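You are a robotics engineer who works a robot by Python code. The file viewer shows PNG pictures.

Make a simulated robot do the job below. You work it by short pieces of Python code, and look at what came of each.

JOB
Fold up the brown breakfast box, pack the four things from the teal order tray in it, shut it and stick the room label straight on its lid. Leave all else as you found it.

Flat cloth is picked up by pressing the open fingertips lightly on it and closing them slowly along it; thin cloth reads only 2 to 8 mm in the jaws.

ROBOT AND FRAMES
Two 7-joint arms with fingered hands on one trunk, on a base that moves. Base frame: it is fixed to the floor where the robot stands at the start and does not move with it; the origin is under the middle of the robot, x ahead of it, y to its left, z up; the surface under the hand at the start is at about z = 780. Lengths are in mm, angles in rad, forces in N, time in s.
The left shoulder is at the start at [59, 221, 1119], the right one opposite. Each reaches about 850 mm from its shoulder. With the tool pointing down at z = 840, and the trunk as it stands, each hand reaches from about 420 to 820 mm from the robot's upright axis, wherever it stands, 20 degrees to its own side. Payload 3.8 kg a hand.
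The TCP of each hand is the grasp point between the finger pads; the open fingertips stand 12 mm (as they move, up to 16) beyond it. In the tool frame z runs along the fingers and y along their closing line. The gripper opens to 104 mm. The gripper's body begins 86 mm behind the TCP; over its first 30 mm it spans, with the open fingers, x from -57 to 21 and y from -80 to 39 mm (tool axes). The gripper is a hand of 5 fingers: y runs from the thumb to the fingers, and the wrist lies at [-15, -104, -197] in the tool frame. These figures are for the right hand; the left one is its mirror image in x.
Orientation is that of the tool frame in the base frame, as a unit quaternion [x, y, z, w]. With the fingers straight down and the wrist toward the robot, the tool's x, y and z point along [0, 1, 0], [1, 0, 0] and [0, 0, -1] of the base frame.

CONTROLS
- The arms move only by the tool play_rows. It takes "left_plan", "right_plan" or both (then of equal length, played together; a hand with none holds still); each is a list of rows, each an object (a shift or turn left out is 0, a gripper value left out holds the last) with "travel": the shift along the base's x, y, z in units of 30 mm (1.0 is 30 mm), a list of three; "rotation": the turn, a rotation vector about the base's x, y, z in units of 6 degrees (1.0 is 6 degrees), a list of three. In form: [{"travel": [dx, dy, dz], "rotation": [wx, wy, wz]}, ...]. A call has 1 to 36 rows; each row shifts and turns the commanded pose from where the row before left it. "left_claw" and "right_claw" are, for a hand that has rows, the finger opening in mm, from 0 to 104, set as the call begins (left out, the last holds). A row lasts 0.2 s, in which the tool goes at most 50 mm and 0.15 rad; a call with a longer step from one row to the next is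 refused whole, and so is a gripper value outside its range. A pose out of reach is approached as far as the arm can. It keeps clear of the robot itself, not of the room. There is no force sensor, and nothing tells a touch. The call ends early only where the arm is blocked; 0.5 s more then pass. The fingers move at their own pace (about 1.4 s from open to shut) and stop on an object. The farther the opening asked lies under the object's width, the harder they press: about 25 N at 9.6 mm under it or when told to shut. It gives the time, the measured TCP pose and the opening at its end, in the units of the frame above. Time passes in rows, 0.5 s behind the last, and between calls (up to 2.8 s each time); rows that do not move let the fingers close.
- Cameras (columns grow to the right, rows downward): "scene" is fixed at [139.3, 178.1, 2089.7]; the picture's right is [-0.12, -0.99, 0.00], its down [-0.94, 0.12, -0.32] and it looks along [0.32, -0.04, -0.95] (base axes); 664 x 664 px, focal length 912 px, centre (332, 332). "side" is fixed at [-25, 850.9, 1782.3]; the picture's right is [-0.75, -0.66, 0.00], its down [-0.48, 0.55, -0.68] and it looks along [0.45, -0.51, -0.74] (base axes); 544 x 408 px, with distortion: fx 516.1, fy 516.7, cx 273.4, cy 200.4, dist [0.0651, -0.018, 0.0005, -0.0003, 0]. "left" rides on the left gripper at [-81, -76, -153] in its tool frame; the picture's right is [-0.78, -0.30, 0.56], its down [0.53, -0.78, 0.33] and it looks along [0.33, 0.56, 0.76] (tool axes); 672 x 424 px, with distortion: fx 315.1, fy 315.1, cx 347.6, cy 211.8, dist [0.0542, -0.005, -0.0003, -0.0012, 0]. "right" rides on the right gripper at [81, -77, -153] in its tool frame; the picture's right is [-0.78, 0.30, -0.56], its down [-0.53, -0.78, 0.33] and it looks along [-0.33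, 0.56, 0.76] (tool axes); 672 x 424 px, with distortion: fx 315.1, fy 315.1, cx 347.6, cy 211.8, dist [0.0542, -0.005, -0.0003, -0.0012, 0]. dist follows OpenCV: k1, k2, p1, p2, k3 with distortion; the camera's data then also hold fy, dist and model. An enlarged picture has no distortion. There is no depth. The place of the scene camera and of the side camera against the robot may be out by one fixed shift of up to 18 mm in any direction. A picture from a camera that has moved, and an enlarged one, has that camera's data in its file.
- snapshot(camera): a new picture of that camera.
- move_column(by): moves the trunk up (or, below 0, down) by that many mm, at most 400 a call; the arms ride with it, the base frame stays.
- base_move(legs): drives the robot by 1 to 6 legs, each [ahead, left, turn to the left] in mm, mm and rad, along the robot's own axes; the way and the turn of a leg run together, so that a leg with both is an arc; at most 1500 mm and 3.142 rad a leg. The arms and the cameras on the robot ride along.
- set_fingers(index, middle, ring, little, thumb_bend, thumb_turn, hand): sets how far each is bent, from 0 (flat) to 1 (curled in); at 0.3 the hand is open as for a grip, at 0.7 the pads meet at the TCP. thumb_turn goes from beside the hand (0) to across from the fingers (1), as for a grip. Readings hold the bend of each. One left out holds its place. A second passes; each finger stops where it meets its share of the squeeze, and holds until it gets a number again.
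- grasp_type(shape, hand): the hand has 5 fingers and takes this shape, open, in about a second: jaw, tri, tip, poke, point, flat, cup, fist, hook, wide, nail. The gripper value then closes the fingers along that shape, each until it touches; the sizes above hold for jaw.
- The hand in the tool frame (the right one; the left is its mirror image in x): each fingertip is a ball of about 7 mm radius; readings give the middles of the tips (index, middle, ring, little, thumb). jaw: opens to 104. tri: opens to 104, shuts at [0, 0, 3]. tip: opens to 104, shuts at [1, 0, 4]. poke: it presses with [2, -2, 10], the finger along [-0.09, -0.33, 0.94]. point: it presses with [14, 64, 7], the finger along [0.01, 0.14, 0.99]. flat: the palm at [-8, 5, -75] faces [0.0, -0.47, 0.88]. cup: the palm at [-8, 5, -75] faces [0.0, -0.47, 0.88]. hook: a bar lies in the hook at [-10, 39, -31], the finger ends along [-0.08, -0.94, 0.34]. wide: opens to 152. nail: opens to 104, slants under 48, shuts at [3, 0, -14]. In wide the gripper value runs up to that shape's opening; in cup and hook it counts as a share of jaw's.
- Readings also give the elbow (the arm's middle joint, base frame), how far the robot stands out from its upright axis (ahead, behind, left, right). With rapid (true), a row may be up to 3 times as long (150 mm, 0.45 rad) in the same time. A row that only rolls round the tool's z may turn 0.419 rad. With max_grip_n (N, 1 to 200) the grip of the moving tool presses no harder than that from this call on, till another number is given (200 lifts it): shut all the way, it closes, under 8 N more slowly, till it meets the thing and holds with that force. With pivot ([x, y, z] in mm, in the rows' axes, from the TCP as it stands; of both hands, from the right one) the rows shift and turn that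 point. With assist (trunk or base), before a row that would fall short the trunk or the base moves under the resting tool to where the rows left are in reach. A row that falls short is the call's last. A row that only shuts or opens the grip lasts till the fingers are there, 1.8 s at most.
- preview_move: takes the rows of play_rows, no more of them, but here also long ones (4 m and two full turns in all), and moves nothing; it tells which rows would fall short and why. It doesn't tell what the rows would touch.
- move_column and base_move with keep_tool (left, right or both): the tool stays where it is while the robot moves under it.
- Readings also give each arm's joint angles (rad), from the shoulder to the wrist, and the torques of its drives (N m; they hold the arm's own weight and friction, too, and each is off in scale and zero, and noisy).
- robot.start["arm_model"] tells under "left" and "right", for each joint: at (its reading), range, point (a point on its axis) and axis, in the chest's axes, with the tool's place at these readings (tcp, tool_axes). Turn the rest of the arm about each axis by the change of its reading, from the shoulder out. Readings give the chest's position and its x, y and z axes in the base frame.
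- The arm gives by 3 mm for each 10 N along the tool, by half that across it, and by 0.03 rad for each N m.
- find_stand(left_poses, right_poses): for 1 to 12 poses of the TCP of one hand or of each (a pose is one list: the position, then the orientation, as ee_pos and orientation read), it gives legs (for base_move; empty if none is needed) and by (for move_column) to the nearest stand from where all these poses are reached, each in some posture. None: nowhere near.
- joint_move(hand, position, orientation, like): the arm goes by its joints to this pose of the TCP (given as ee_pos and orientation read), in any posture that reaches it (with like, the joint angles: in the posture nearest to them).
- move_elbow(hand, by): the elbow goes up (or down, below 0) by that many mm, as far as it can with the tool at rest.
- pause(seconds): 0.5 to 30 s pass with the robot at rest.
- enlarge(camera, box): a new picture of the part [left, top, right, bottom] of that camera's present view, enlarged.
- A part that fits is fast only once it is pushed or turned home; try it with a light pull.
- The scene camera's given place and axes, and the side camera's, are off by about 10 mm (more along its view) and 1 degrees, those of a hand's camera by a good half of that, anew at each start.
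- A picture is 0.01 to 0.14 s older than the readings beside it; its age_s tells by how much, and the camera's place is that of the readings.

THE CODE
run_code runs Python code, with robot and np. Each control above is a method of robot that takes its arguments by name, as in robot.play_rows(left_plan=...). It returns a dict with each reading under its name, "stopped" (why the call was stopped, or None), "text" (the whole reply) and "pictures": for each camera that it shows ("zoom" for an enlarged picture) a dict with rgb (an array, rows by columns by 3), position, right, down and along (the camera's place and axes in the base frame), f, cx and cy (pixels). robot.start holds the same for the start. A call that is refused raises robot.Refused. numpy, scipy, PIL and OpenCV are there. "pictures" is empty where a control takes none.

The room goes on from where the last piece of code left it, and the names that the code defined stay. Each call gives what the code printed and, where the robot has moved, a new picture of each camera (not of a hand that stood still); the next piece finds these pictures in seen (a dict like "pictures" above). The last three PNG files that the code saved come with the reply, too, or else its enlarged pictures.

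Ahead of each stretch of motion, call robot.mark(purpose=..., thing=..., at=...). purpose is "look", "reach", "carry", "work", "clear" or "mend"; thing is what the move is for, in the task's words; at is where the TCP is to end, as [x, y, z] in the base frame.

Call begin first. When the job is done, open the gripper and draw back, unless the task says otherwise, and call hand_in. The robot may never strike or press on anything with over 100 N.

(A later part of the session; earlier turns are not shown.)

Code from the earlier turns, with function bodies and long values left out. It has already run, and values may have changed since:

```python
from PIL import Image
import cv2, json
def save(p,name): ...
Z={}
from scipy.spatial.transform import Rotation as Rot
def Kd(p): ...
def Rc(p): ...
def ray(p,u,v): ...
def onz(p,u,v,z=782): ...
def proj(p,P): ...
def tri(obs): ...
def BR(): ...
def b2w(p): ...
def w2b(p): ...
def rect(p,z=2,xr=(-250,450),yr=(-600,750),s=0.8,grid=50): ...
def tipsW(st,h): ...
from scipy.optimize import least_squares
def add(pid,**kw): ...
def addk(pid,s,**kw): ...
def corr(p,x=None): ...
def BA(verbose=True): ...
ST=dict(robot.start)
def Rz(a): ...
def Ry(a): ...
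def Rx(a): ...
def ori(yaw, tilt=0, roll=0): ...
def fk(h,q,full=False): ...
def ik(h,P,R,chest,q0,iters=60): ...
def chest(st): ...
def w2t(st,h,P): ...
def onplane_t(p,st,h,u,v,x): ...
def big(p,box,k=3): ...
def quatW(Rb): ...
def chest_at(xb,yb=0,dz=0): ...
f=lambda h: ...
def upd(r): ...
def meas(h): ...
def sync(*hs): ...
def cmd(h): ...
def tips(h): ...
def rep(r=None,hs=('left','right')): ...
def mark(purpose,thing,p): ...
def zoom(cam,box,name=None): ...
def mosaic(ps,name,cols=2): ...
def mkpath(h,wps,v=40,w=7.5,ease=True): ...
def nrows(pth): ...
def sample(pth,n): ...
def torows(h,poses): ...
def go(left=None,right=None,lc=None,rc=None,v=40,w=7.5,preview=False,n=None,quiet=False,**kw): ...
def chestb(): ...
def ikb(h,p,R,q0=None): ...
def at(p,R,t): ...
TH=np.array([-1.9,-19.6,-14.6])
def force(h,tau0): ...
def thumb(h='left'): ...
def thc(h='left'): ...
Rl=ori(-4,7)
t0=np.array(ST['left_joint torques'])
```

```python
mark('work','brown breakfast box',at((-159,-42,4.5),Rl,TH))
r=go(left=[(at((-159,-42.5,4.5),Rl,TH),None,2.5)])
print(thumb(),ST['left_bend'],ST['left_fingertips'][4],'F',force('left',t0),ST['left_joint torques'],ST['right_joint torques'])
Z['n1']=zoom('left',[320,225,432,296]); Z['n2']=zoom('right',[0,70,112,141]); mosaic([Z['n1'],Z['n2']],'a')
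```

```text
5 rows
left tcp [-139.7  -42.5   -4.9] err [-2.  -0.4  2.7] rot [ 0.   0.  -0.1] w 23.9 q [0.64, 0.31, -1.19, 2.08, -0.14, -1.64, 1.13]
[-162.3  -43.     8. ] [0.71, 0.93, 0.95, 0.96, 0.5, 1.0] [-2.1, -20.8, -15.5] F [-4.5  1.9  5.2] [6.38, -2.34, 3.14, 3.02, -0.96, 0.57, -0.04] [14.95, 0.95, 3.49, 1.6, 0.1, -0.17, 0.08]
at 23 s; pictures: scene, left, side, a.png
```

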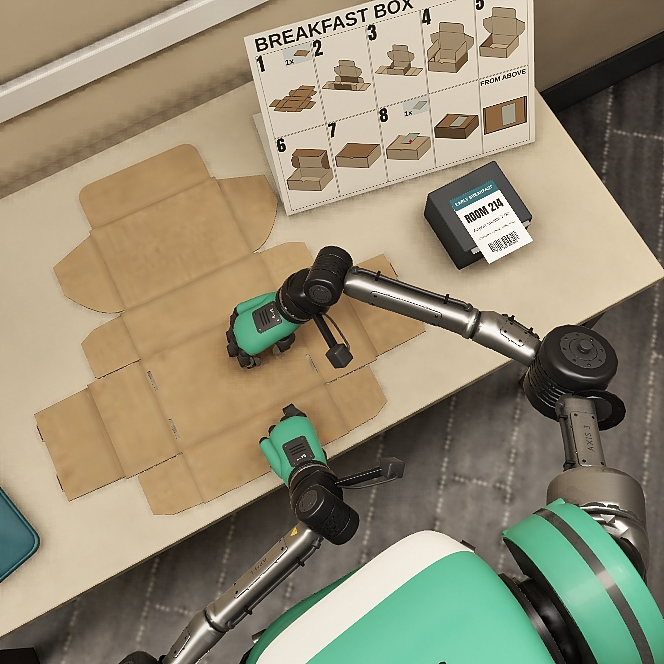

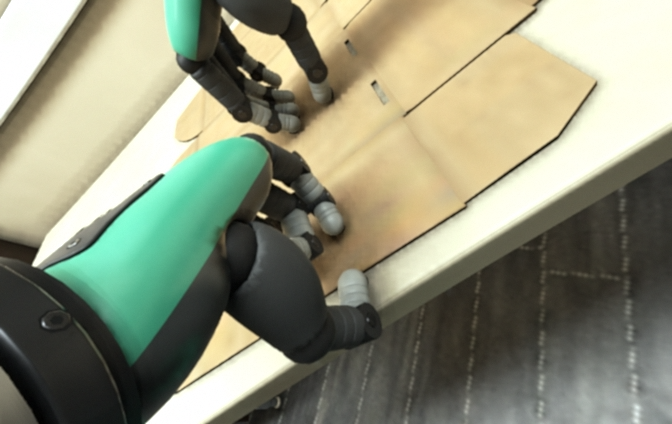

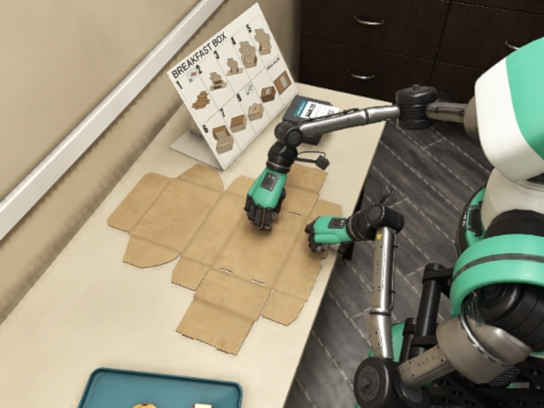

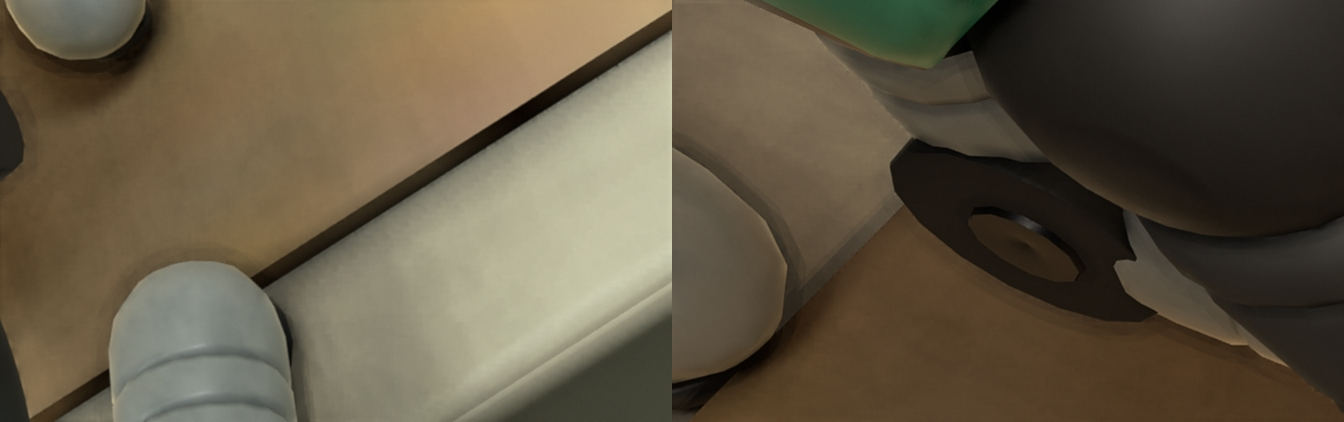

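```python
mark('work','brown breakfast box',at((-150,-43,28),Rl,TH))
r=go(left=[(at((-155.5,-42.7,4.5),Rl,TH),None,2),(at((-155,-42.7,12),Rl,TH),None,2.5),(at((-153.5,-42.8,20),Rl,TH),None,3),(at((-151.5,-43,27),Rl,TH),None,3)])
print(thumb(),ST['left_bend'],ST['left_fingertips'][4],'F',force('left',t0),ST['left_joint torques'],ST['right_joint torques'])
Z['n1']=zoom('left',[310,200,460,330]); Z['n2']=zoom('side',[260,220,360,295]); mosaic([Z['n1'],Z['n2']],'a')
```

```text
11 rows
left tcp [-129.5  -43.3   15.7] err [ 0.7 -0.8  0.8] rot [ 0.1 -0.1 -0.1] w 23.8 q [0.67, 0.29, -1.15, 2.09, -0.12, -1.67, 1.09]
[-151.6  -44.7   28.1] [0.71, 0.93, 0.95, 0.96, 0.5, 1.0] [-2.9, -20.3, -15.0] F [-1.7  1.9 -0.6] [7.36, -4.18, 3.71, 5.18, -0.86, 0.61, -0.06] [13.66, 1.96, 3.98, 1.64, 0.13, -0.01, -0.04]
at 27 s; pictures: scene, left, side, a.png
```

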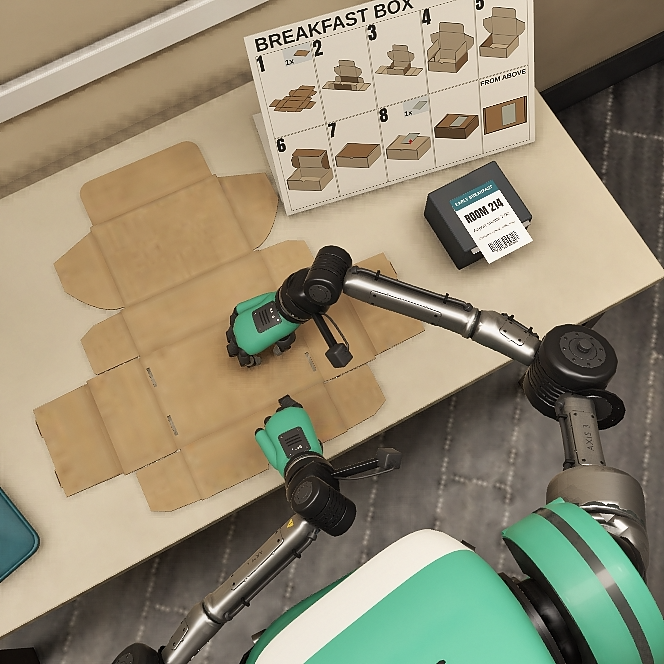

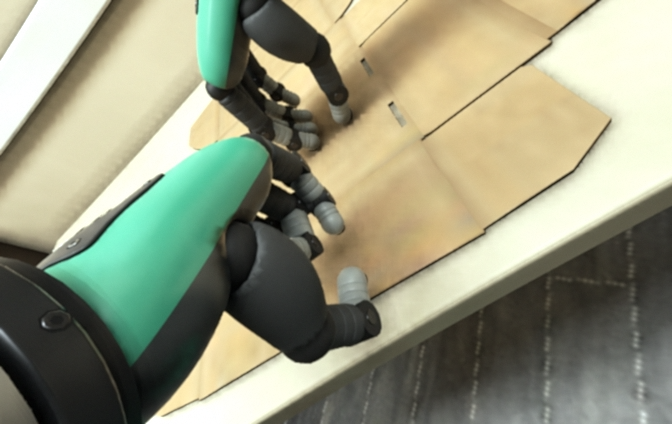

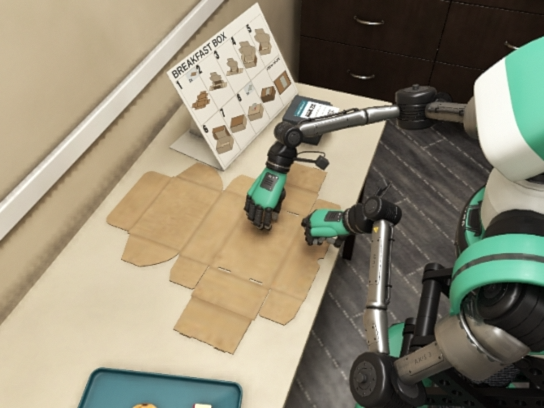

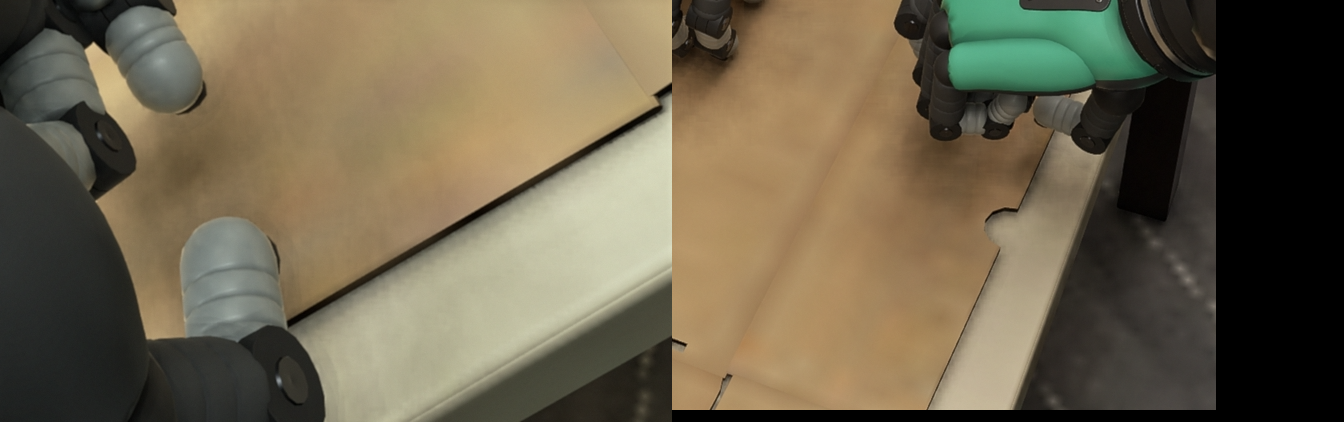

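```python
def mir(P): return [(x,-y) for x,y in P]
earF=[(-81,116),(-81,181),(-85,186),(-142,187),(-154,162),(-157,116)]; earB=[(-x,y) for x,y in earF]
wing=[(162,108),(163.6,119),(169,131.6),(178,145),(190,157),(207,170),(225,180.5),(276,180.5),(306,108)]
side=[(-78,118),(-78,202),(78,202),(78,118)]; spine=[(-74,202),(-74,208),(74,208),(74,202)]
inner=[(-74,208),(-71,289),(-56,289),(-53,293),(-28,293),(-25,289),(25,289),(28,293),(53,293),(56,289),(71,289),(74,208)]
PAN={'floor':(None,None,None,[(-78,-117),(-78,117),(78,117),(78,-117)]),
'F':('floor',(-78,0),(0,1),[(-78,-117),(-160,-117),(-160,-11),(-150,0),(-160,11),(-160,117),(-78,117)]),
'B':('floor',(78,0),(0,-1),[(78,-117),(160,-117),(160,117),(78,117)]),
'lid':('B',(161,0),(0,-1),[(161,-108),(309,-108),(309,108),(161,108)]),
'tuck':('lid',(309,0),(0,-1),[(309,-102),(366,-102),(380,-96),(385,-83),(385,83),(380,96),(366,102),(309,102)])}
for s,sg in (('L',1),('R',-1)):
    m=(lambda P:P) if sg>0 else mir
    PAN['eF'+s]=('F',(0,116*sg),(sg,0),m(earF)); PAN['eB'+s]=('B',(0,116*sg),(sg,0),m(earB)); PAN['w'+s]=('lid',(0,108*sg),(sg,0),m(wing))
    PAN['S'+s]=('floor',(0,118*sg),(sg,0),m(side)); PAN['sp'+s]=('S'+s,(0,202*sg),(sg,0),m(spine)); PAN['I'+s]=('sp'+s,(0,208*sg),(sg,0),m(inner))
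BS={k:0. for k in PAN if k!='floor'}; BS.update(x=0.,y=0.,yaw=0.,pitch=0.,z=0.,roll=0.)
def ptf(name,s):
    par,pt,ax,_=PAN[name]
    if par is None: return Rz(s['yaw'])@Ry(-s['pitch'])@Rx(s['roll']),np.array([s['x'],s['y'],s['z']])
    R,t=ptf(par,s); p=np.array([pt[0],pt[1],1.5]); Ri=Rot.from_rotvec(np.radians(s[name])*np.array([ax[0],ax[1],0.])).as_matrix()
    return R@Ri,R@(p-Ri@p)+t
def bp(name,x,y,z=2.5,s=None):
    R,t=ptf(name,s or BS); return R@np.array([x,y,z])+t
def overlay(p,s=None,col=(255,0,0)):
    im=np.ascontiguousarray(np.asarray(p['rgb']).astype('uint8')).copy(); q=corr(p)
    for n,(_,_,_,poly) in PAN.items():
        P=np.array([bp(n,x,y,2.0,s) for x,y in poly]); P=np.vstack([P,P[:1]])
        D=np.vstack([np.linspace(P[i],P[i+1],6) for i in range(len(P)-1)]); uv=proj(q,b2w(D))
        for i in range(len(uv)-1):
            if np.abs(uv[i:i+2]).max()<3000: cv2.line(im,tuple(np.round(uv[i]*8).astype(int)),tuple(np.round(uv[i+1]*8).astype(int)),col,1,cv2.LINE_AA,3)
    return im
def fit(obs,free,upd_=True):
    """obs: (pic,u,v,panel,x,y)"""
    def f(x):
        s=dict(BS); s.update(zip(free,x)); r=[]
        for p,u,v,n,a,b in obs:
            o,d=ray(corr(p),u,v); r+=list(np.cross(b2w(bp(n,a,b,2.0,s))-o,d))
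        return np.array(r+list((x-x0)*0.01))
    x0=np.array([BS[k] for k in free],float); so=least_squares(f,x0,loss='soft_l1',f_scale=2)
    print({k:round(float(x),1) for k,x in zip(free,so.x)},'res',np.linalg.norm(so.fun[:3*len(obs)].reshape(-1,3),axis=1))
    if upd_: BS.update(zip(free,so.x))
def snap(c): return dict(robot.snapshot(camera=c)['pictures'][c],cam=c)
sc=dict(seen['scene'],cam='scene')
fit([(sc,33,410,'IL',71,289),(sc,66,496,'IL',-71,289),(sc,54,265,'wL',276,180.5),(sc,389,253,'IR',71,-289),(sc,425,330,'IR',-71,-289),(sc,152,511,'eFL',-142,187)],['x','y','yaw'])
Z['t']=zoom('scene',[20,120,460,560]); Image.fromarray(overlay(Z['t'])).save('a.png')
print('card corner',w2b(onz(corr(sc),287,214,780)),w2b(onz(corr(sc),253,115,780)),'wing',bp('wR',225,-180),bp('wR',276,-180))
print('table edge',[w2b(onz(corr(sc),u,v,780)) for u,v in [(0,632),(230,514),(664,272)]])
```

```text
{'x': 9.2, 'y': -3.3, 'yaw': -3.2} res [0.7 2.1 2.2 8.1 2.1 0.8]
card corner [ 195.7 -195.     0. ] [ 379.7 -229.     0. ] wing [ 223.7 -195.7    2.5] [ 274.6 -198.5    2.5]
table edge [array([-170.,  445.,    0.]), array([-179.1,   94.8,    0. ]), array([-171.9, -659.1,    0. ])]
at 27 s; pictures: a.png
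```

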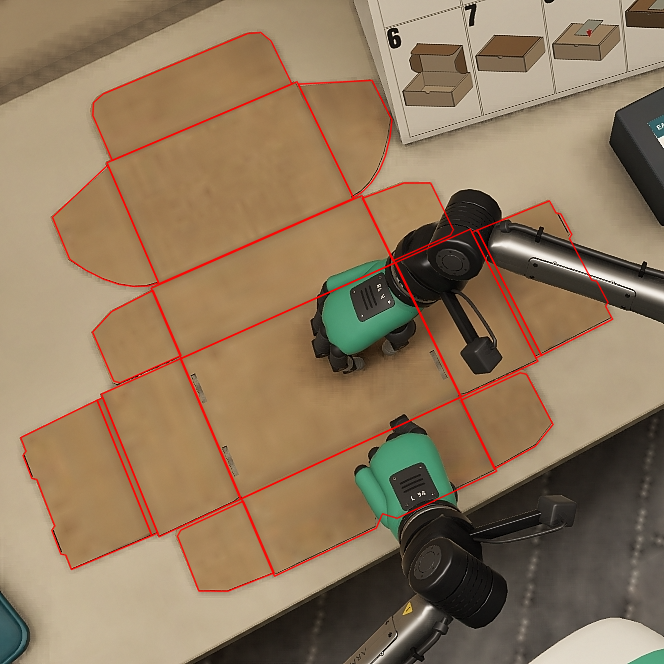

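```python
def ori2(h,az,beta,rho):
    # z points along azimuth az, beta below level; rho: 0 palm down, 90 index side up, 180 palm up
    sg=-1 if h=='left' else 1
    return Rz(az)@Ry(beta)@Rx(sg*rho)@ori(0,90)
def iks(h,poses,ch=None,q0=None):
    q=ST[h+'_joint angles'] if q0 is None else q0
    for p,R in poses:
        q,e,a=ik(h,np.array(p,float),R,ch or chestb(),q); pp,rr,ps,ax=fk(h,q,True); c=ch or chestb()
        print(np.array(p,float),np.round(q,2).tolist(),round(e,1),round(a,1),'elbow',c[1]@ps[3]+c[0],'wrist',c[1]@ps[5]+c[0])
MID=np.array([11,59.3,3.6])
for xb in (-603,-570):
    ch=chest_at(xb,0,0); print(xb)
    seq=[(at((-100,300,120),ori2('left',-30,50,40),MID),ori2('left',-30,50,40)),(at((0,260,90),ori2('left',-60,30,100),MID),ori2('left',-60,30,100))]
    for tp,R in [((50,230,30),ori2('left',-75,12,180)),((50,95,22),ori2('left',-80,10,180)),((25,95,80),ori2('left',-85,8,140)),((-45,95,110),ori2('left',-90,5,95)),((-90,95,105),ori2('left',-90,5,70))]: seq.append((at(tp,R,MID),R))
    iks('left',seq,ch)
```

```text
-603
[-150.7  275.5   98.1] [0.89, 1.76, -1.37, 2.46, -0.56, -0.69, 2.44] 0.0 0.0 elbow [-556.2  513.2  363.8] wrist [-347.9  325.1  191.6]
[-45.2 225.3 110.1] [0.36, 1.26, -0.46, 2.1, 0.57, -0.56, 2.06] 0.0 0.0 elbow [-497.9  494.7  243.4] wrist [-221.2  319.1  211.7]
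[ 62.9 224.3  88.8] [1.2, 0.67, -0.79, 0.93, 1.67, -1.39, 1.86] 0.0 0.0 elbow [-325.2  385.4  231.6] wrist [  4.1 385.9 232. ]
[62.  90.3 81. ] [1.2, 0.49, -0.86, 0.99, 1.62, -1.3, 1.98] 0.0 0.0 elbow [-303.6  337.7  216.2] wrist [ 16.7 261.2 218.2]
[ -4.3  88.7 132.5] [0.83, 0.78, -0.66, 1.67, 1.45, -0.92, 1.69] 0.0 0.0 elbow [-389.5  412.9  179. ] wrist [-98.8 266.7 229.7]
[-103.1   97.2  126.4] [0.12, 0.52, -0.08, 1.95, 1.63, -0.75, 0.53] 0.0 0.0 elbow [-525.7  364.3   84. ] wrist [-208.5  294.3  137.7]
[-149.5   99.5   95.4] [-0.03, 0.18, 0.11, 1.87, 1.86, -1.01, -0.28] 0.0 0.0 elbow [-570.9  277.5   52.9] wrist [-242.5  300.4   62.9]
-570
[-150.7  275.5   98.1] [1.03, 1.86, -1.59, 2.49, -0.68, -0.69, 2.49] 25.1 2.7 elbow [-551.2  509.5  374.5] wrist [-342.2  338.4  186.3]
[-45.2 225.3 110.1] [0.57, 1.48, -0.79, 2.22, 0.32, -0.48, 2.47] 0.0 0.0 elbow [-472.8  510.1  304.6] wrist [-221.2  319.1  211.7]
[ 62.9 224.3  88.8] [1.11, 0.81, -0.83, 1.17, 1.75, -1.33, 1.95] 0.0 0.0 elbow [-323.5  418.5  228.3] wrist [  4.1 385.9 232. ]
[62.  90.3 81. ] [1.12, 0.61, -0.89, 1.22, 1.65, -1.24, 2.08] 0.0 0.0 elbow [-293.9  370.1  208.3] wrist [ 16.7 261.2 218.2]
[ -4.3  88.7 132.5] [0.77, 0.89, -0.67, 1.82, 1.45, -0.85, 1.76] 0.0 0.0 elbow [-378.5  435.4  188.3] wrist [-98.8 266.7 229.7]
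[-103.1   97.2  126.4] [-0.0, 0.56, -0.05, 2.06, 1.65, -0.71, 0.52] 0.0 0.0 elbow [-524.3  374.    89.5] wrist [-208.5  294.3  137.7]
[-149.5   99.5   95.4] [-0.14, 0.18, 0.13, 1.97, 1.88, -1.01, -0.3] 0.0 0.0 elbow [-571.   276.9   57.9] wrist [-242.5  300.4   62.9]
at 27 s; pictures: none, as the robot has not moved
```

```python
Rw=ori2('left',-70,22,165)
L=[((-120,0,50),ori(0,7)),((-50,130,110),ori2('left',-15,68,15)),((20,240,130),ori2('left',-45,40,85)),(at((90,290,75),Rw,MID),Rw)]
iks('left',L)
Rr=ori(-3.2,1); ph=bp('floor',-28,-40,0)
Rp=[((2,-61,38),None,10),((2,-61,42),None,40,3),(ph+[0,0,36],Rr),(ph+[0,0,20],None,10),(ph+[0,0,11],None,4)]
iks('right',[(ph+[0,0,36],Rr)])
_=go(left=L,right=Rp,preview=True)
```

```text
[-120.    0.   50.] [0.48, 0.24, -0.91, 2.2, -0.22, -1.73, 0.86] 0.0 0.0 elbow [-380.9  269.1   71.4] wrist [-247.8   15.   233.1]
[-50. 130. 110.] [0.4, 0.66, -0.52, 2.38, 0.07, -1.34, 0.87] 0.0 0.0 elbow [-409.6  390.8  113.4] wrist [-218.5  162.2  253.7]
[ 20. 240. 130.] [0.2, 0.54, -0.02, 2.19, 0.32, -1.07, 1.37] 0.0 0.0 elbow [-451.9  373.4   91.9] wrist [-170.5  285.2  238.4]
[ 92.1 270.4 132.1] [1.03, 0.85, -0.59, 1.36, 1.41, -1.39, 1.97] 0.0 0.0 elbow [-316.6  432.5  226.3] wrist [  2.9 393.9 296. ]
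[-21.  -41.7  36. ] [1.23, 0.59, -1.34, 1.92, 0.5, -1.48, 1.33] 0.0 0.0 elbow [-252.4 -355.9  219.6] wrist [-129.5  -50.6  231.4]
24 rows; every row is in reach
left fingertips at the last pose, as now bent (base frame): [[475.0, 591.0, 901.0], [447.0, 598.0, 931.0], [430.0, 593.0, 933.0], [417.0, 591.0, 934.0], [477.0, 575.0, 936.0]]
right fingertips at the last pose, as now bent (base frame): [[504.0, 253.0, 787.0], [510.0, 237.0, 787.0], [515.0, 222.0, 791.0], [522.0, 207.0, 803.0], [472.0, 236.0, 788.0]]
at 27 s; pictures: scene, side
```

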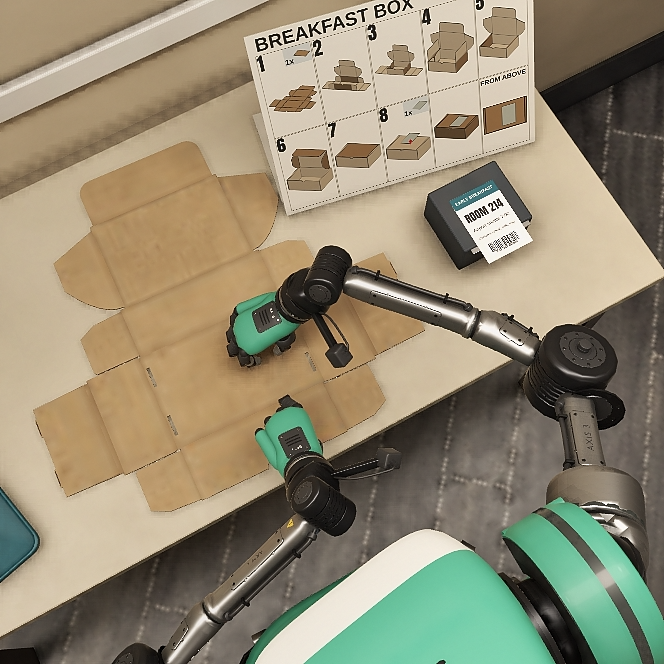

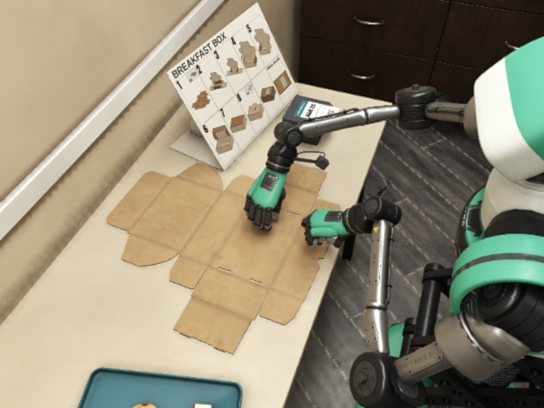

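```python
mark('mend','brown breakfast box',ph+[0,0,11])
go(left=L[:2],right=[((2,-61,22),None,6),((0,-58,40),ori(70,0))],quiet=True)
r=go(left=L[2:],right=Rp[2:],rc=60,lc=104)
print(tips('right'),ST['right_joint torques'],ST['right_bend'])
r=upd(robot.grasp_type(shape='jaw',hand='left')); print(ST['left_fingertips'])
```

```text
18 rows
left tcp [ 92.6 270.2 133.4] err [ 0.4 -0.1  1.3] rot [ 0.1 -0.1  0.1] w 98.9 q [0.9, 0.57, -0.16, 1.36, 1.05, -1.64, 1.89]
right tcp [-20.7 -41.7  13.8] err [ 0.3 -0.   2.8] rot [ 0.3 -0.1  0. ] w 58.8 q [1.04, 0.55, -1.18, 1.89, 0.38, -1.49, 1.23]
[[ 15.9 -37.5  10.3]
 [ 15.1 -54.8  11.3]
 [ 14.1 -71.2  14.5]
 [ 16.6 -86.   26.8]
 [-58.2 -40.9  10.3]] [13.84, -0.03, 4.27, 1.74, -0.05, 0.1, -0.03] [0.47, 0.47, 0.47, 0.47, 0.49, 1.0]
[[-6.2, 58.8, 2.1], [11.3, 52.6, 3.8], [27.1, 50.1, 2.2], [42.4, 47.8, -15.2], [0.3, -59.6, 2.0]]
at 33 s; pictures: scene, right, left, side
```

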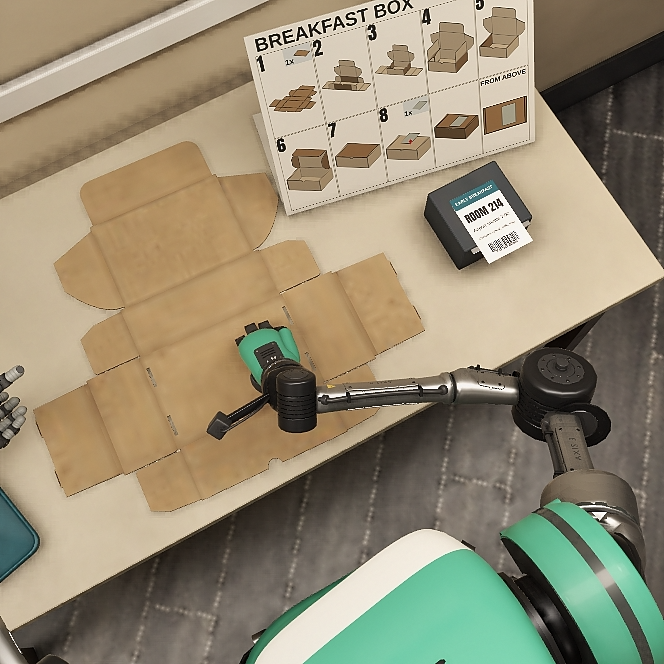

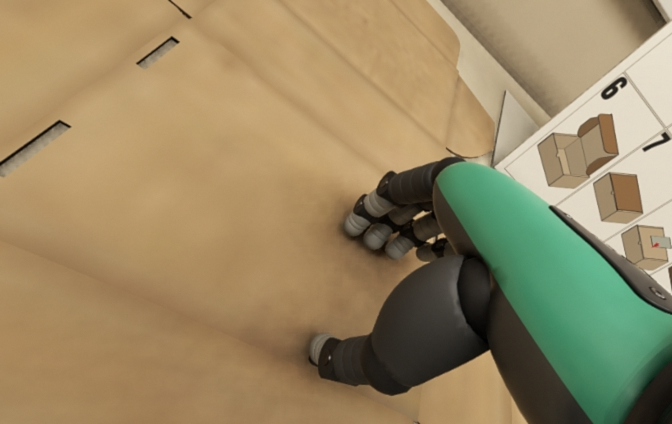

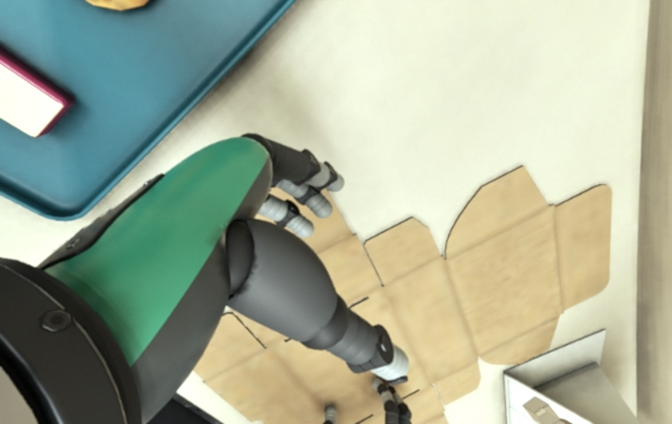

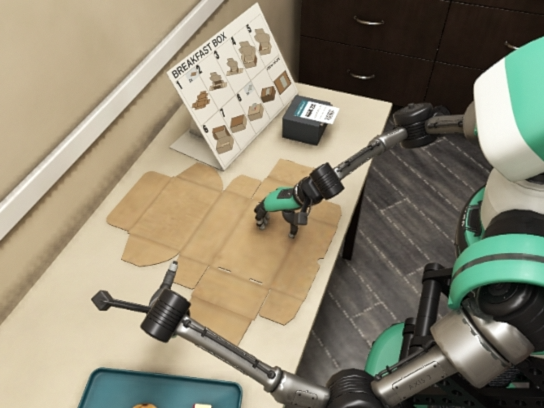

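```python
p0=cmd('right')[0]
mark('work','brown breakfast box',p0+[-82,12,-0.5])
r=go(right=[(p0+[-8,8,-0.5],ori(-1.5,1),6),(p0+[-30,12,-0.5],ori(0,1),12),(p0+[-82,12,-0.5],None,18)])
print(tips('right'),ST['right_joint torques'])
BS.update(x=BS['x']-82-2.2,y=BS['y']+12+1.6,yaw=0)
Z['t']=zoom('scene',[20,160,460,600]); Image.fromarray(overlay(Z['t'])).save('a.png')
```

```text
8 rows
right tcp [-103.6  -27.6   15.1] err [-0.6  2.1  4.6] rot [0.6 0.1 0. ] w 62.8 q [0.96, 0.61, -1.25, 2.16, 0.3, -1.61, 1.32]
[[ -67.3  -21.4   11.5]
 [ -67.1  -38.7   12.4]
 [ -67.2  -55.1   15.6]
 [ -63.8  -69.8   27.8]
 [-143.4  -26.2   12. ]] [9.73, 0.79, 3.0, 2.02, 0.33, -0.29, -0.22]
at 36 s; pictures: scene, right, left, side, a.png
```

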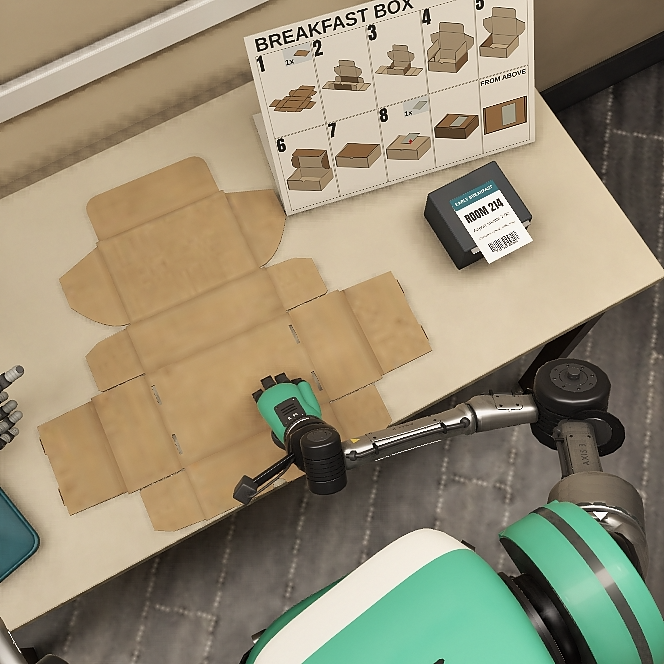

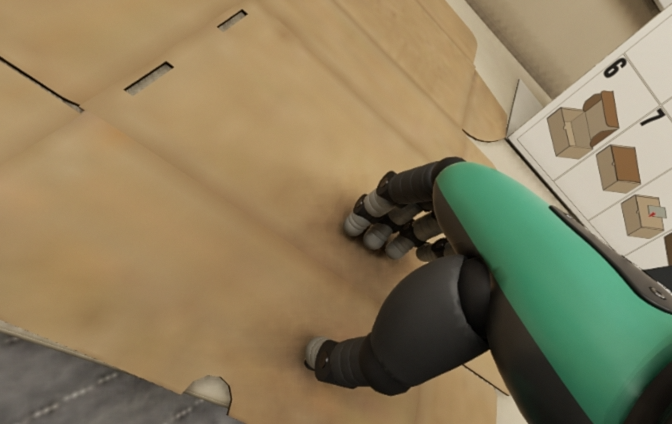

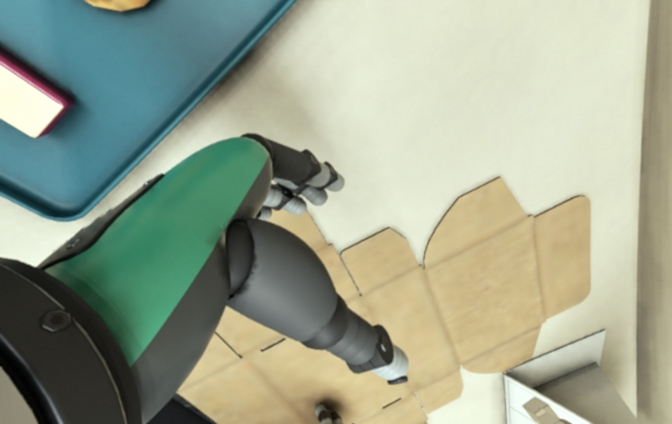

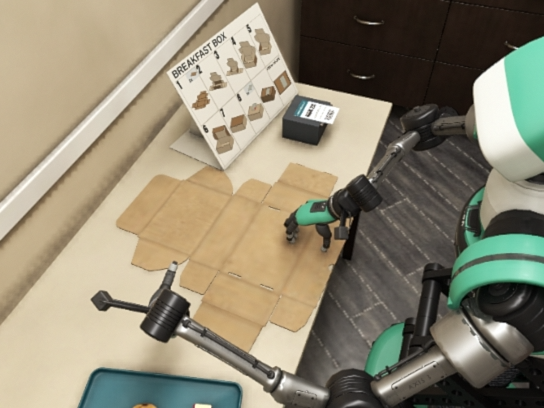

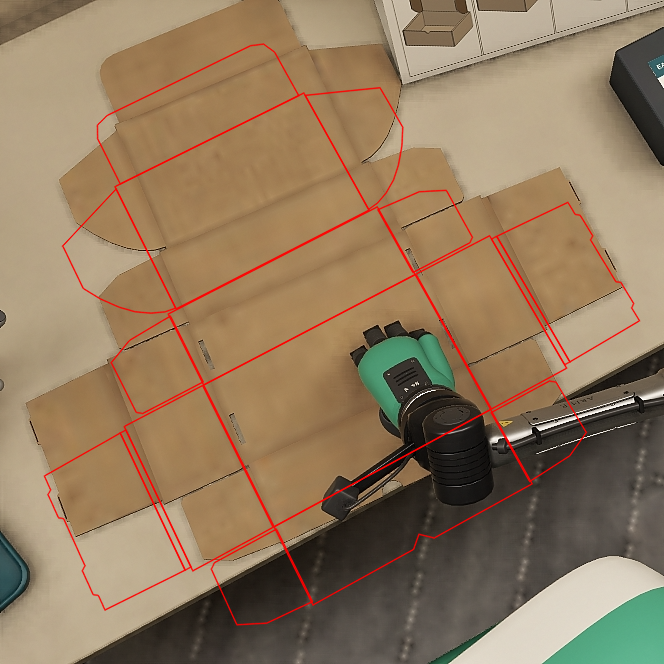

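```python
Z['n1']=zoom('scene',[230,150,340,260]); Z['n2']=zoom('right',[440,90,560,200]); Z['n3']=zoom('left',[450,320,600,424]); Z['n4']=zoom('side',[180,135,270,203]); mosaic([Z['n2'],Z['n3'],Z['n4'],Z['n1']['rgb'][100:524]],'a')
t=Z['t']
fit([(t,26,402,'IL',71,289),(t,77,536,'IL',-71,289),(t,60,181,'wL',276,180.5),(t,560,167,'IR',71,-289),(t,622,289,'IR',-71,-289),(t,204,558,'eFL',-142,187),(t,441,149,'eBR',142,-187)],['x','y','yaw'])
print(bp('wR',225,-180.5),bp('wR',276,-180.5))
```

```text
{'x': -19.9, 'y': 2.3, 'yaw': -3.8} res [0.4 0.9 1.4 0.6 1.  1.4 0.6]
[ 192.7 -192.6    2.5] [ 243.6 -195.9    2.5]
at 36 s; pictures: a.png
```

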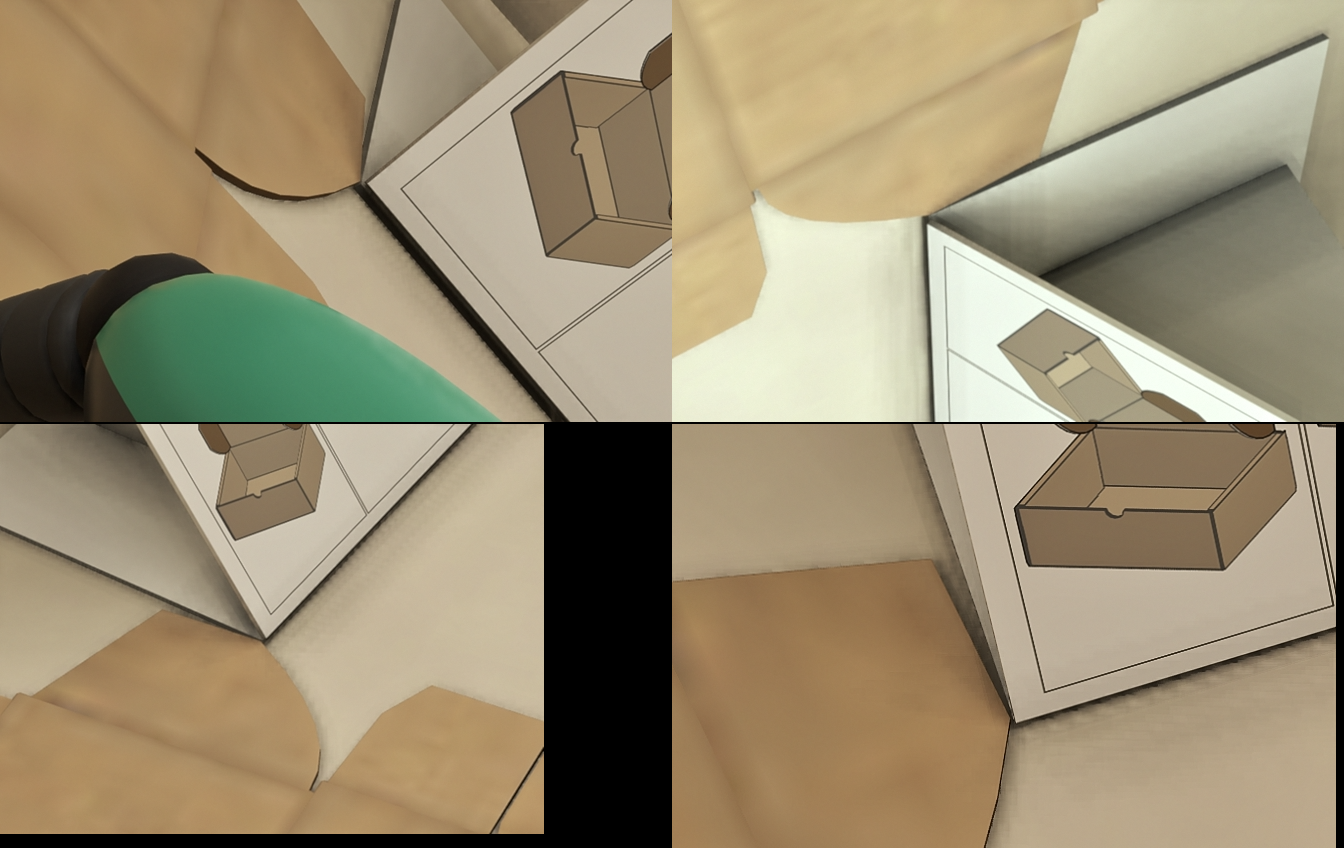

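```python
print(ST['right_fingertips'],ST['left_fingertips'])
JL=np.array([[-6,58.6,2.8],[11,59.3,3.8],[28,60,0],[43,57,-19],[0,-59.5,2]]); JR=JL*[-1,1,1]
RT=np.array([0.3,-38.5,3.5])
Rl=ori2('left',-72,38,200); Rr=ori(10,10)
pl=bp('floor',88,248,0); pr=bp('floor',87,-245,0); print(pl,pr)
print((JL-JL[0])@Rl.T,'cam',(np.array([-88,-85,-165])-JL[0])@Rl.T)
L=[(at(pl+[0,0,25],Rl,JL[0]),Rl),(at(pl+[0,0,11],Rl,JL[0]),None,7)]
Rp=[(cmd('right')[0]+[0,0,22],None,10),(at(pr+[-20,30,40],Rr,RT),Rr),(at(pr+[0,0,24],Rr,RT),None,20),(at(pr+[0,0,11],Rr,RT),None,7)]
iks('left',[(L[0][0],Rl),(L[0][0]-[75,0,14],Rl)]); iks('right',[(Rp[2][0],Rr)])
```

```text
[[6.2, 36.3, 4.2], [-11.1, 36.5, 3.1], [-27.5, 36.4, -0.2], [-42.1, 40.0, -12.5], [1.4, -39.8, 2.5]] [[-6.4, 59.4, 2.4], [11.1, 58.8, 3.5], [27.1, 59.8, -0.8], [43.4, 57.2, -19.8], [0.3, -59.6, 2.0]]
[ 84.2 244.    0. ] [  50.8 -247.9    0. ]
[[  0.    0.    0. ]
 [-14.2  -8.8   3.4]
 [-29.6 -14.    9.9]
 [-45.1  -8.4  27.8]
 [ 54.4 -54.8  89.6]] cam [ 99.5 102.2 187.5]
[108.1 217.1  71.7] [1.47, 0.52, -1.17, 0.78, 1.57, -1.63, 2.35] 0.0 0.0 elbow [-226.9  348.3  279.7] wrist [100.3 311.2 274.7]
[ 33.1 217.1  57.7] [1.48, 0.86, -1.41, 1.33, 1.77, -1.45, 2.56] 0.0 0.0 elbow [-281.2  428.2  289.6] wrist [ 25.3 311.2 260.7]
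[  87.6 -241.7   34.1] [1.03, 0.98, -1.03, 1.68, 0.76, -0.82, 0.61] 0.0 0.0 elbow [-329.4 -444.7  231. ] wrist [ -44.9 -280.3  210.4]
at 36 s; pictures: none, as the robot has not moved
```

```python
Rl=ori2('left',-72,36,207); print((JL-JL[0])@Rl.T)
L=[(at(pl+[0,0,25],Rl,JL[0]),Rl),(at(pl+[0,0,12],Rl,JL[0]),None,7),(at(pl+[0,0,6],Rl,JL[0]),None,4)]
Rp=Rp+[(at(pr+[0,0,5.5],Rr,RT),None,4)]
mark('mend','brown breakfast box',Rp[-1][0])
r=go(left=L,right=Rp)
print(tips('left')[:2],tips('right')[[0,4]]); print(ST['left_joint torques'],ST['right_joint torques'])
```

```text
[[  0.    0.    0. ]
 [-13.2  -9.5   5.2]
 [-27.5 -15.3  13.1]
 [-42.   -9.7  32. ]
 [ 65.3 -44.8  87.8]]
15 rows
left tcp [113.2 222.7  53.3] err [-0.6  0.7  1.2] rot [ 0.4  0.1 -0.3] w 101.3 q [1.37, 0.26, -0.4, 0.46, 0.86, -1.81, 2.2]
right tcp [  87.8 -241.7   19.6] err [ 0.2 -0.   4. ] rot [ 0.   0.1 -0.1] w 61.1 q [1.05, 0.97, -1.09, 1.65, 0.74, -0.77, 0.64]
[[ 84.5 243.8   8.9]
 [ 70.7 235.7  13.1]] [[ 122.6 -229.3   21.7]
 [  51.4 -248.5   10.3]]
[13.86, -0.99, 0.64, 3.97, 0.58, 0.24, 0.02] [16.74, 3.83, 6.59, 1.74, -0.11, 0.36, -0.02]
at 39 s; pictures: scene, right, left, side
```

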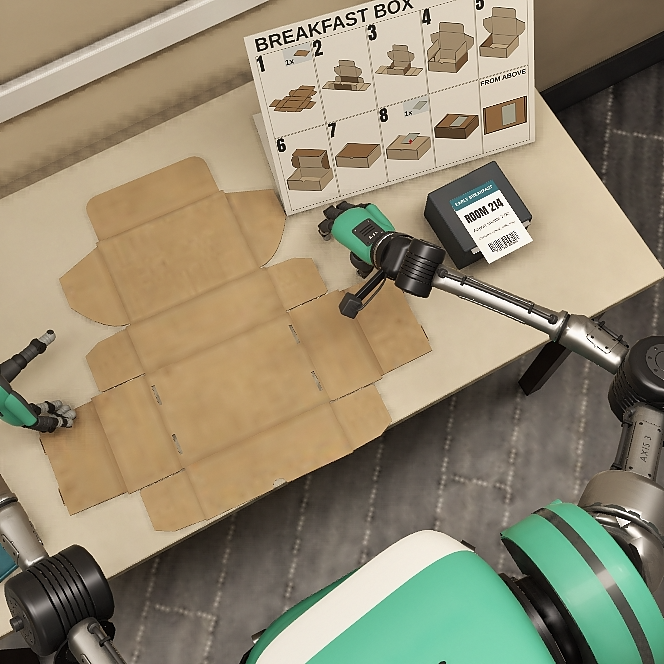

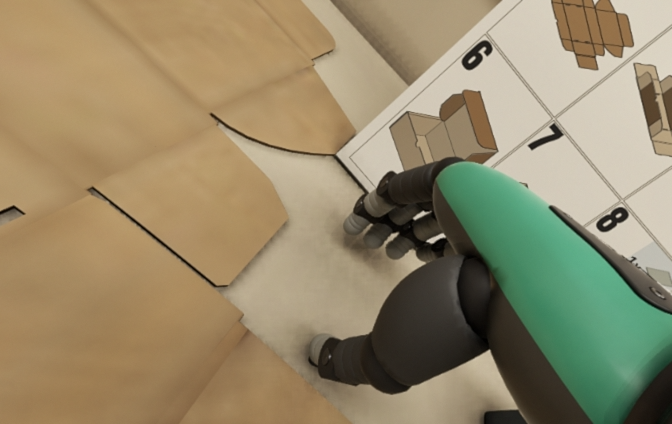

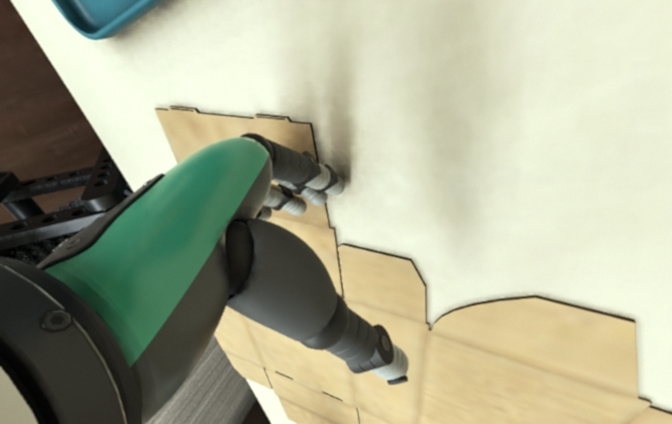

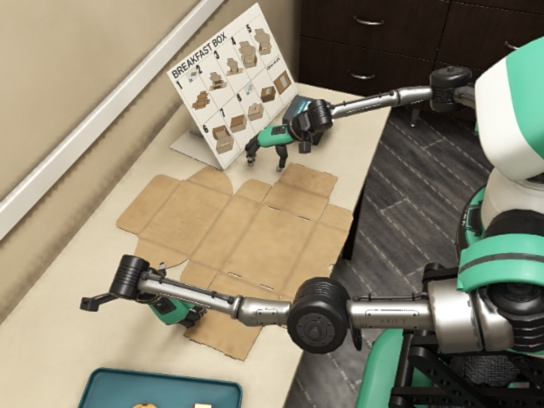

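```python
a=cmd('left')[0]; b=cmd('right')[0]+[0,0,1.2]
mark('work','brown breakfast box',b+[-45,0,0])
r=go(left=[(a+[-38,0,0],None,40,5),(a+[-80,0,0],None,40,4)],right=[(b+[-3,0,0],None,40,5),(b+[-45,0,0],None,40,4)])
print(tips('left')[:2],tips('right')[[0,4]])
BS.update(x=-73,yaw=0)
Z['t']=zoom('scene',[20,160,460,600]); Image.fromarray(overlay(Z['t'])).save('a.png')
```

```text
10 rows
left tcp [ 33.4 222.5  52. ] err [-0.3  0.4 -0.1] rot [ 0.1 -0.1 -0.2] w 100.9 q [0.96, 0.52, -0.4, 1.24, 1.14, -1.93, 2.53]
right tcp [  42.9 -241.7   19.4] err [ 0.4 -0.   2.6] rot [-0. -0.  0.] w 59.9 q [0.97, 1.1, -1.06, 1.85, 0.66, -0.79, 0.76]
[[  8.2 239.3  10.7]
 [ -9.  235.2  11.6]] [[  77.8 -229.2   21.6]
 [   5.8 -248.2    9.9]]
at 42 s; pictures: scene, right, left, side, a.png
```

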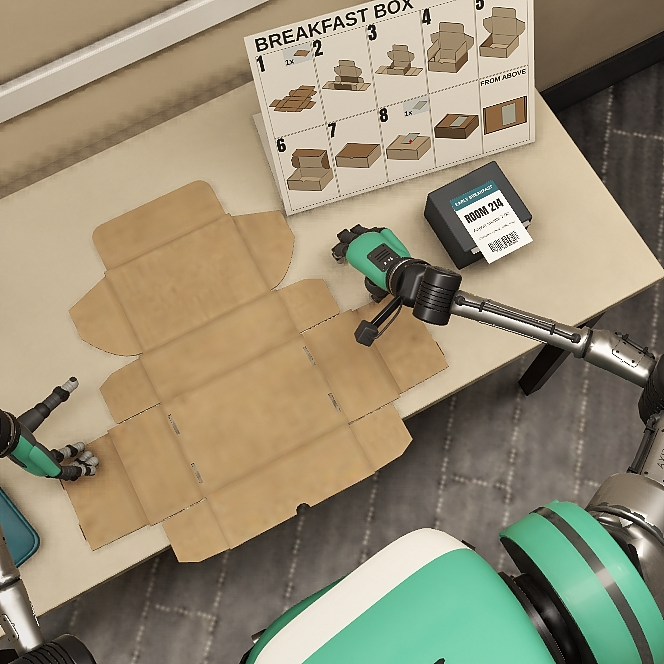

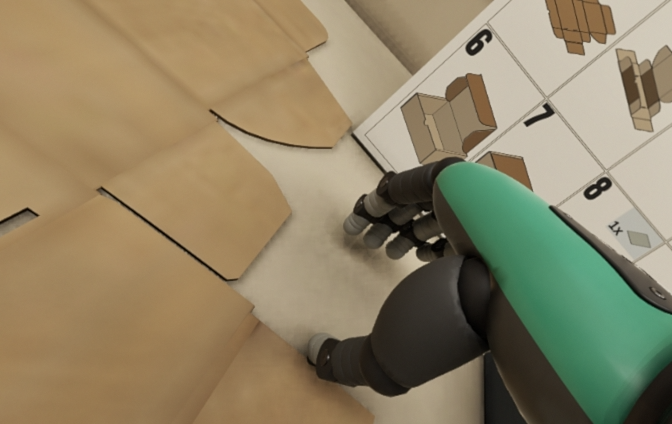

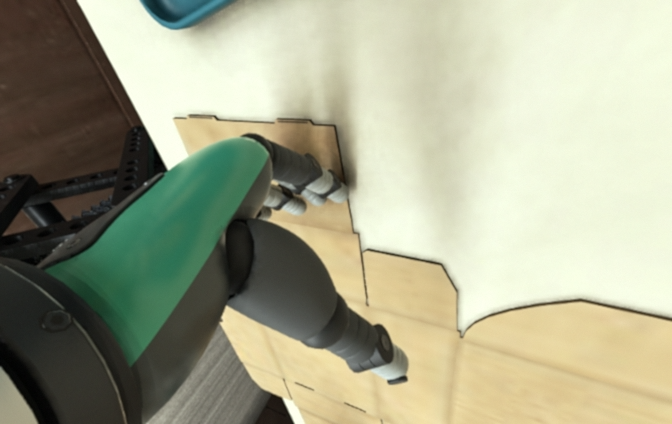

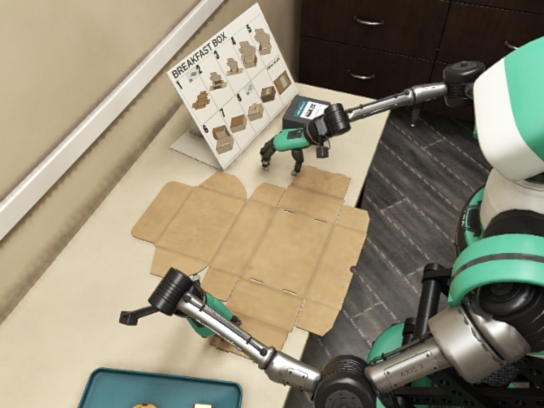

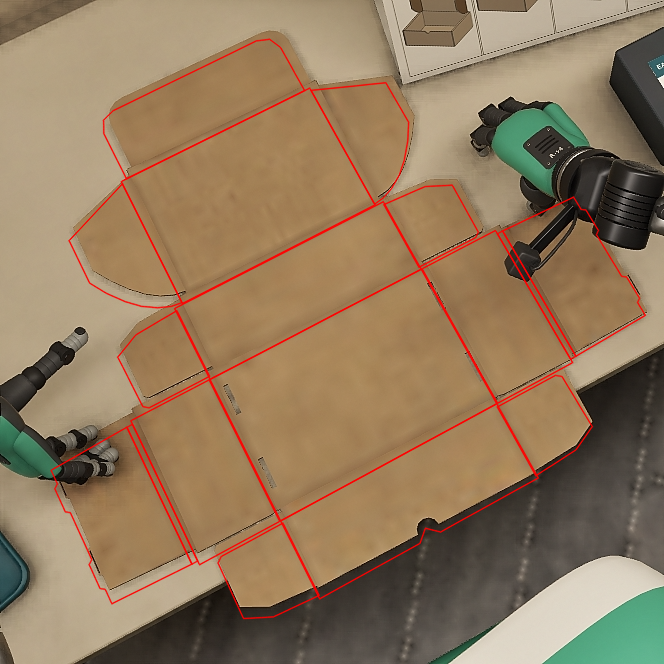

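```python
t=Z['t']
fit([(t,108,589,'IL',-71,289),(t,74,231,'wL',276,180.5),(t,645,316,'IR',-71,-289),(t,238,607,'eFL',-142,187),(t,457,180,'eBR',142,-187),(t,393,77,'wR',276,-180.5),(t,591,423,'eFR',-142,-187),(t,316,588,'F',-160,117)],['x','y','yaw','F'])
print(bp('IL',72.5,245),bp('IR',72.5,-245),bp('wR',276,-180.5))
Z['n1']=zoom('left',[280,150,392,221]); Z['n2']=zoom('right',[270,310,382,381]); mosaic([Z['n1'],Z['n2']],'a')
```

```text
{'x': -67.2, 'y': -1.3, 'yaw': -1.3, 'F': 4.9} res [1.3 3.2 2.5 0.5 0.4 0.3 0.6 2. ]
[ 10.6 242.1   2.5] [  -0.1 -247.8    2.5] [ 204.7 -187.8    2.5]
at 42 s; pictures: a.png
```

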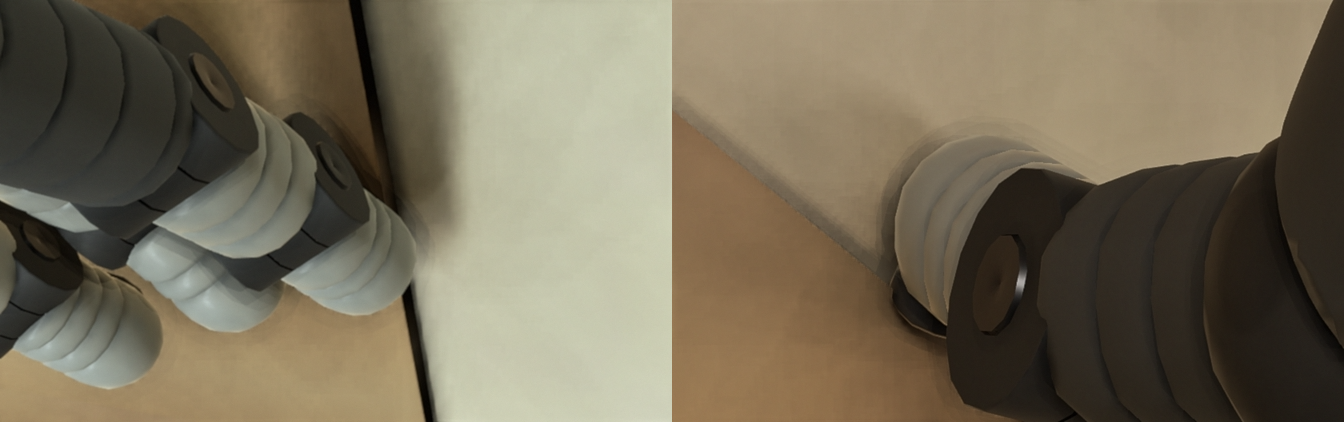

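```python
Rl=ori2('left',-72,36,218)
mark('mend','brown breakfast box',at((8,243,6),Rl,JL[0]))
r=go(left=[(cmd('left')[0]+[4,0,10],None,6),(at((24,243,14),Rl,JL[0]),Rl,8),(at((23,243,6),Rl,JL[0]),None,4),(at((3,243,6),Rl,JL[0]),None,7)])
print(tips('left')[:2])
Z['n1']=zoom('left',[280,150,392,221]); save(Z['n1'],'a.png')
```

```text
11 rows
left tcp [ 41.6 226.7  48.8] err [ 0.4 -0.3  0.8] rot [ 0.1 -0.2 -0. ] w 100.4 q [1.08, 0.53, -0.52, 1.05, 1.29, -1.92, 2.62]
[[  4.4 242.    8.7]
 [ -7.3 232.2  14.6]]
at 44 s; pictures: scene, left, side, a.png
```

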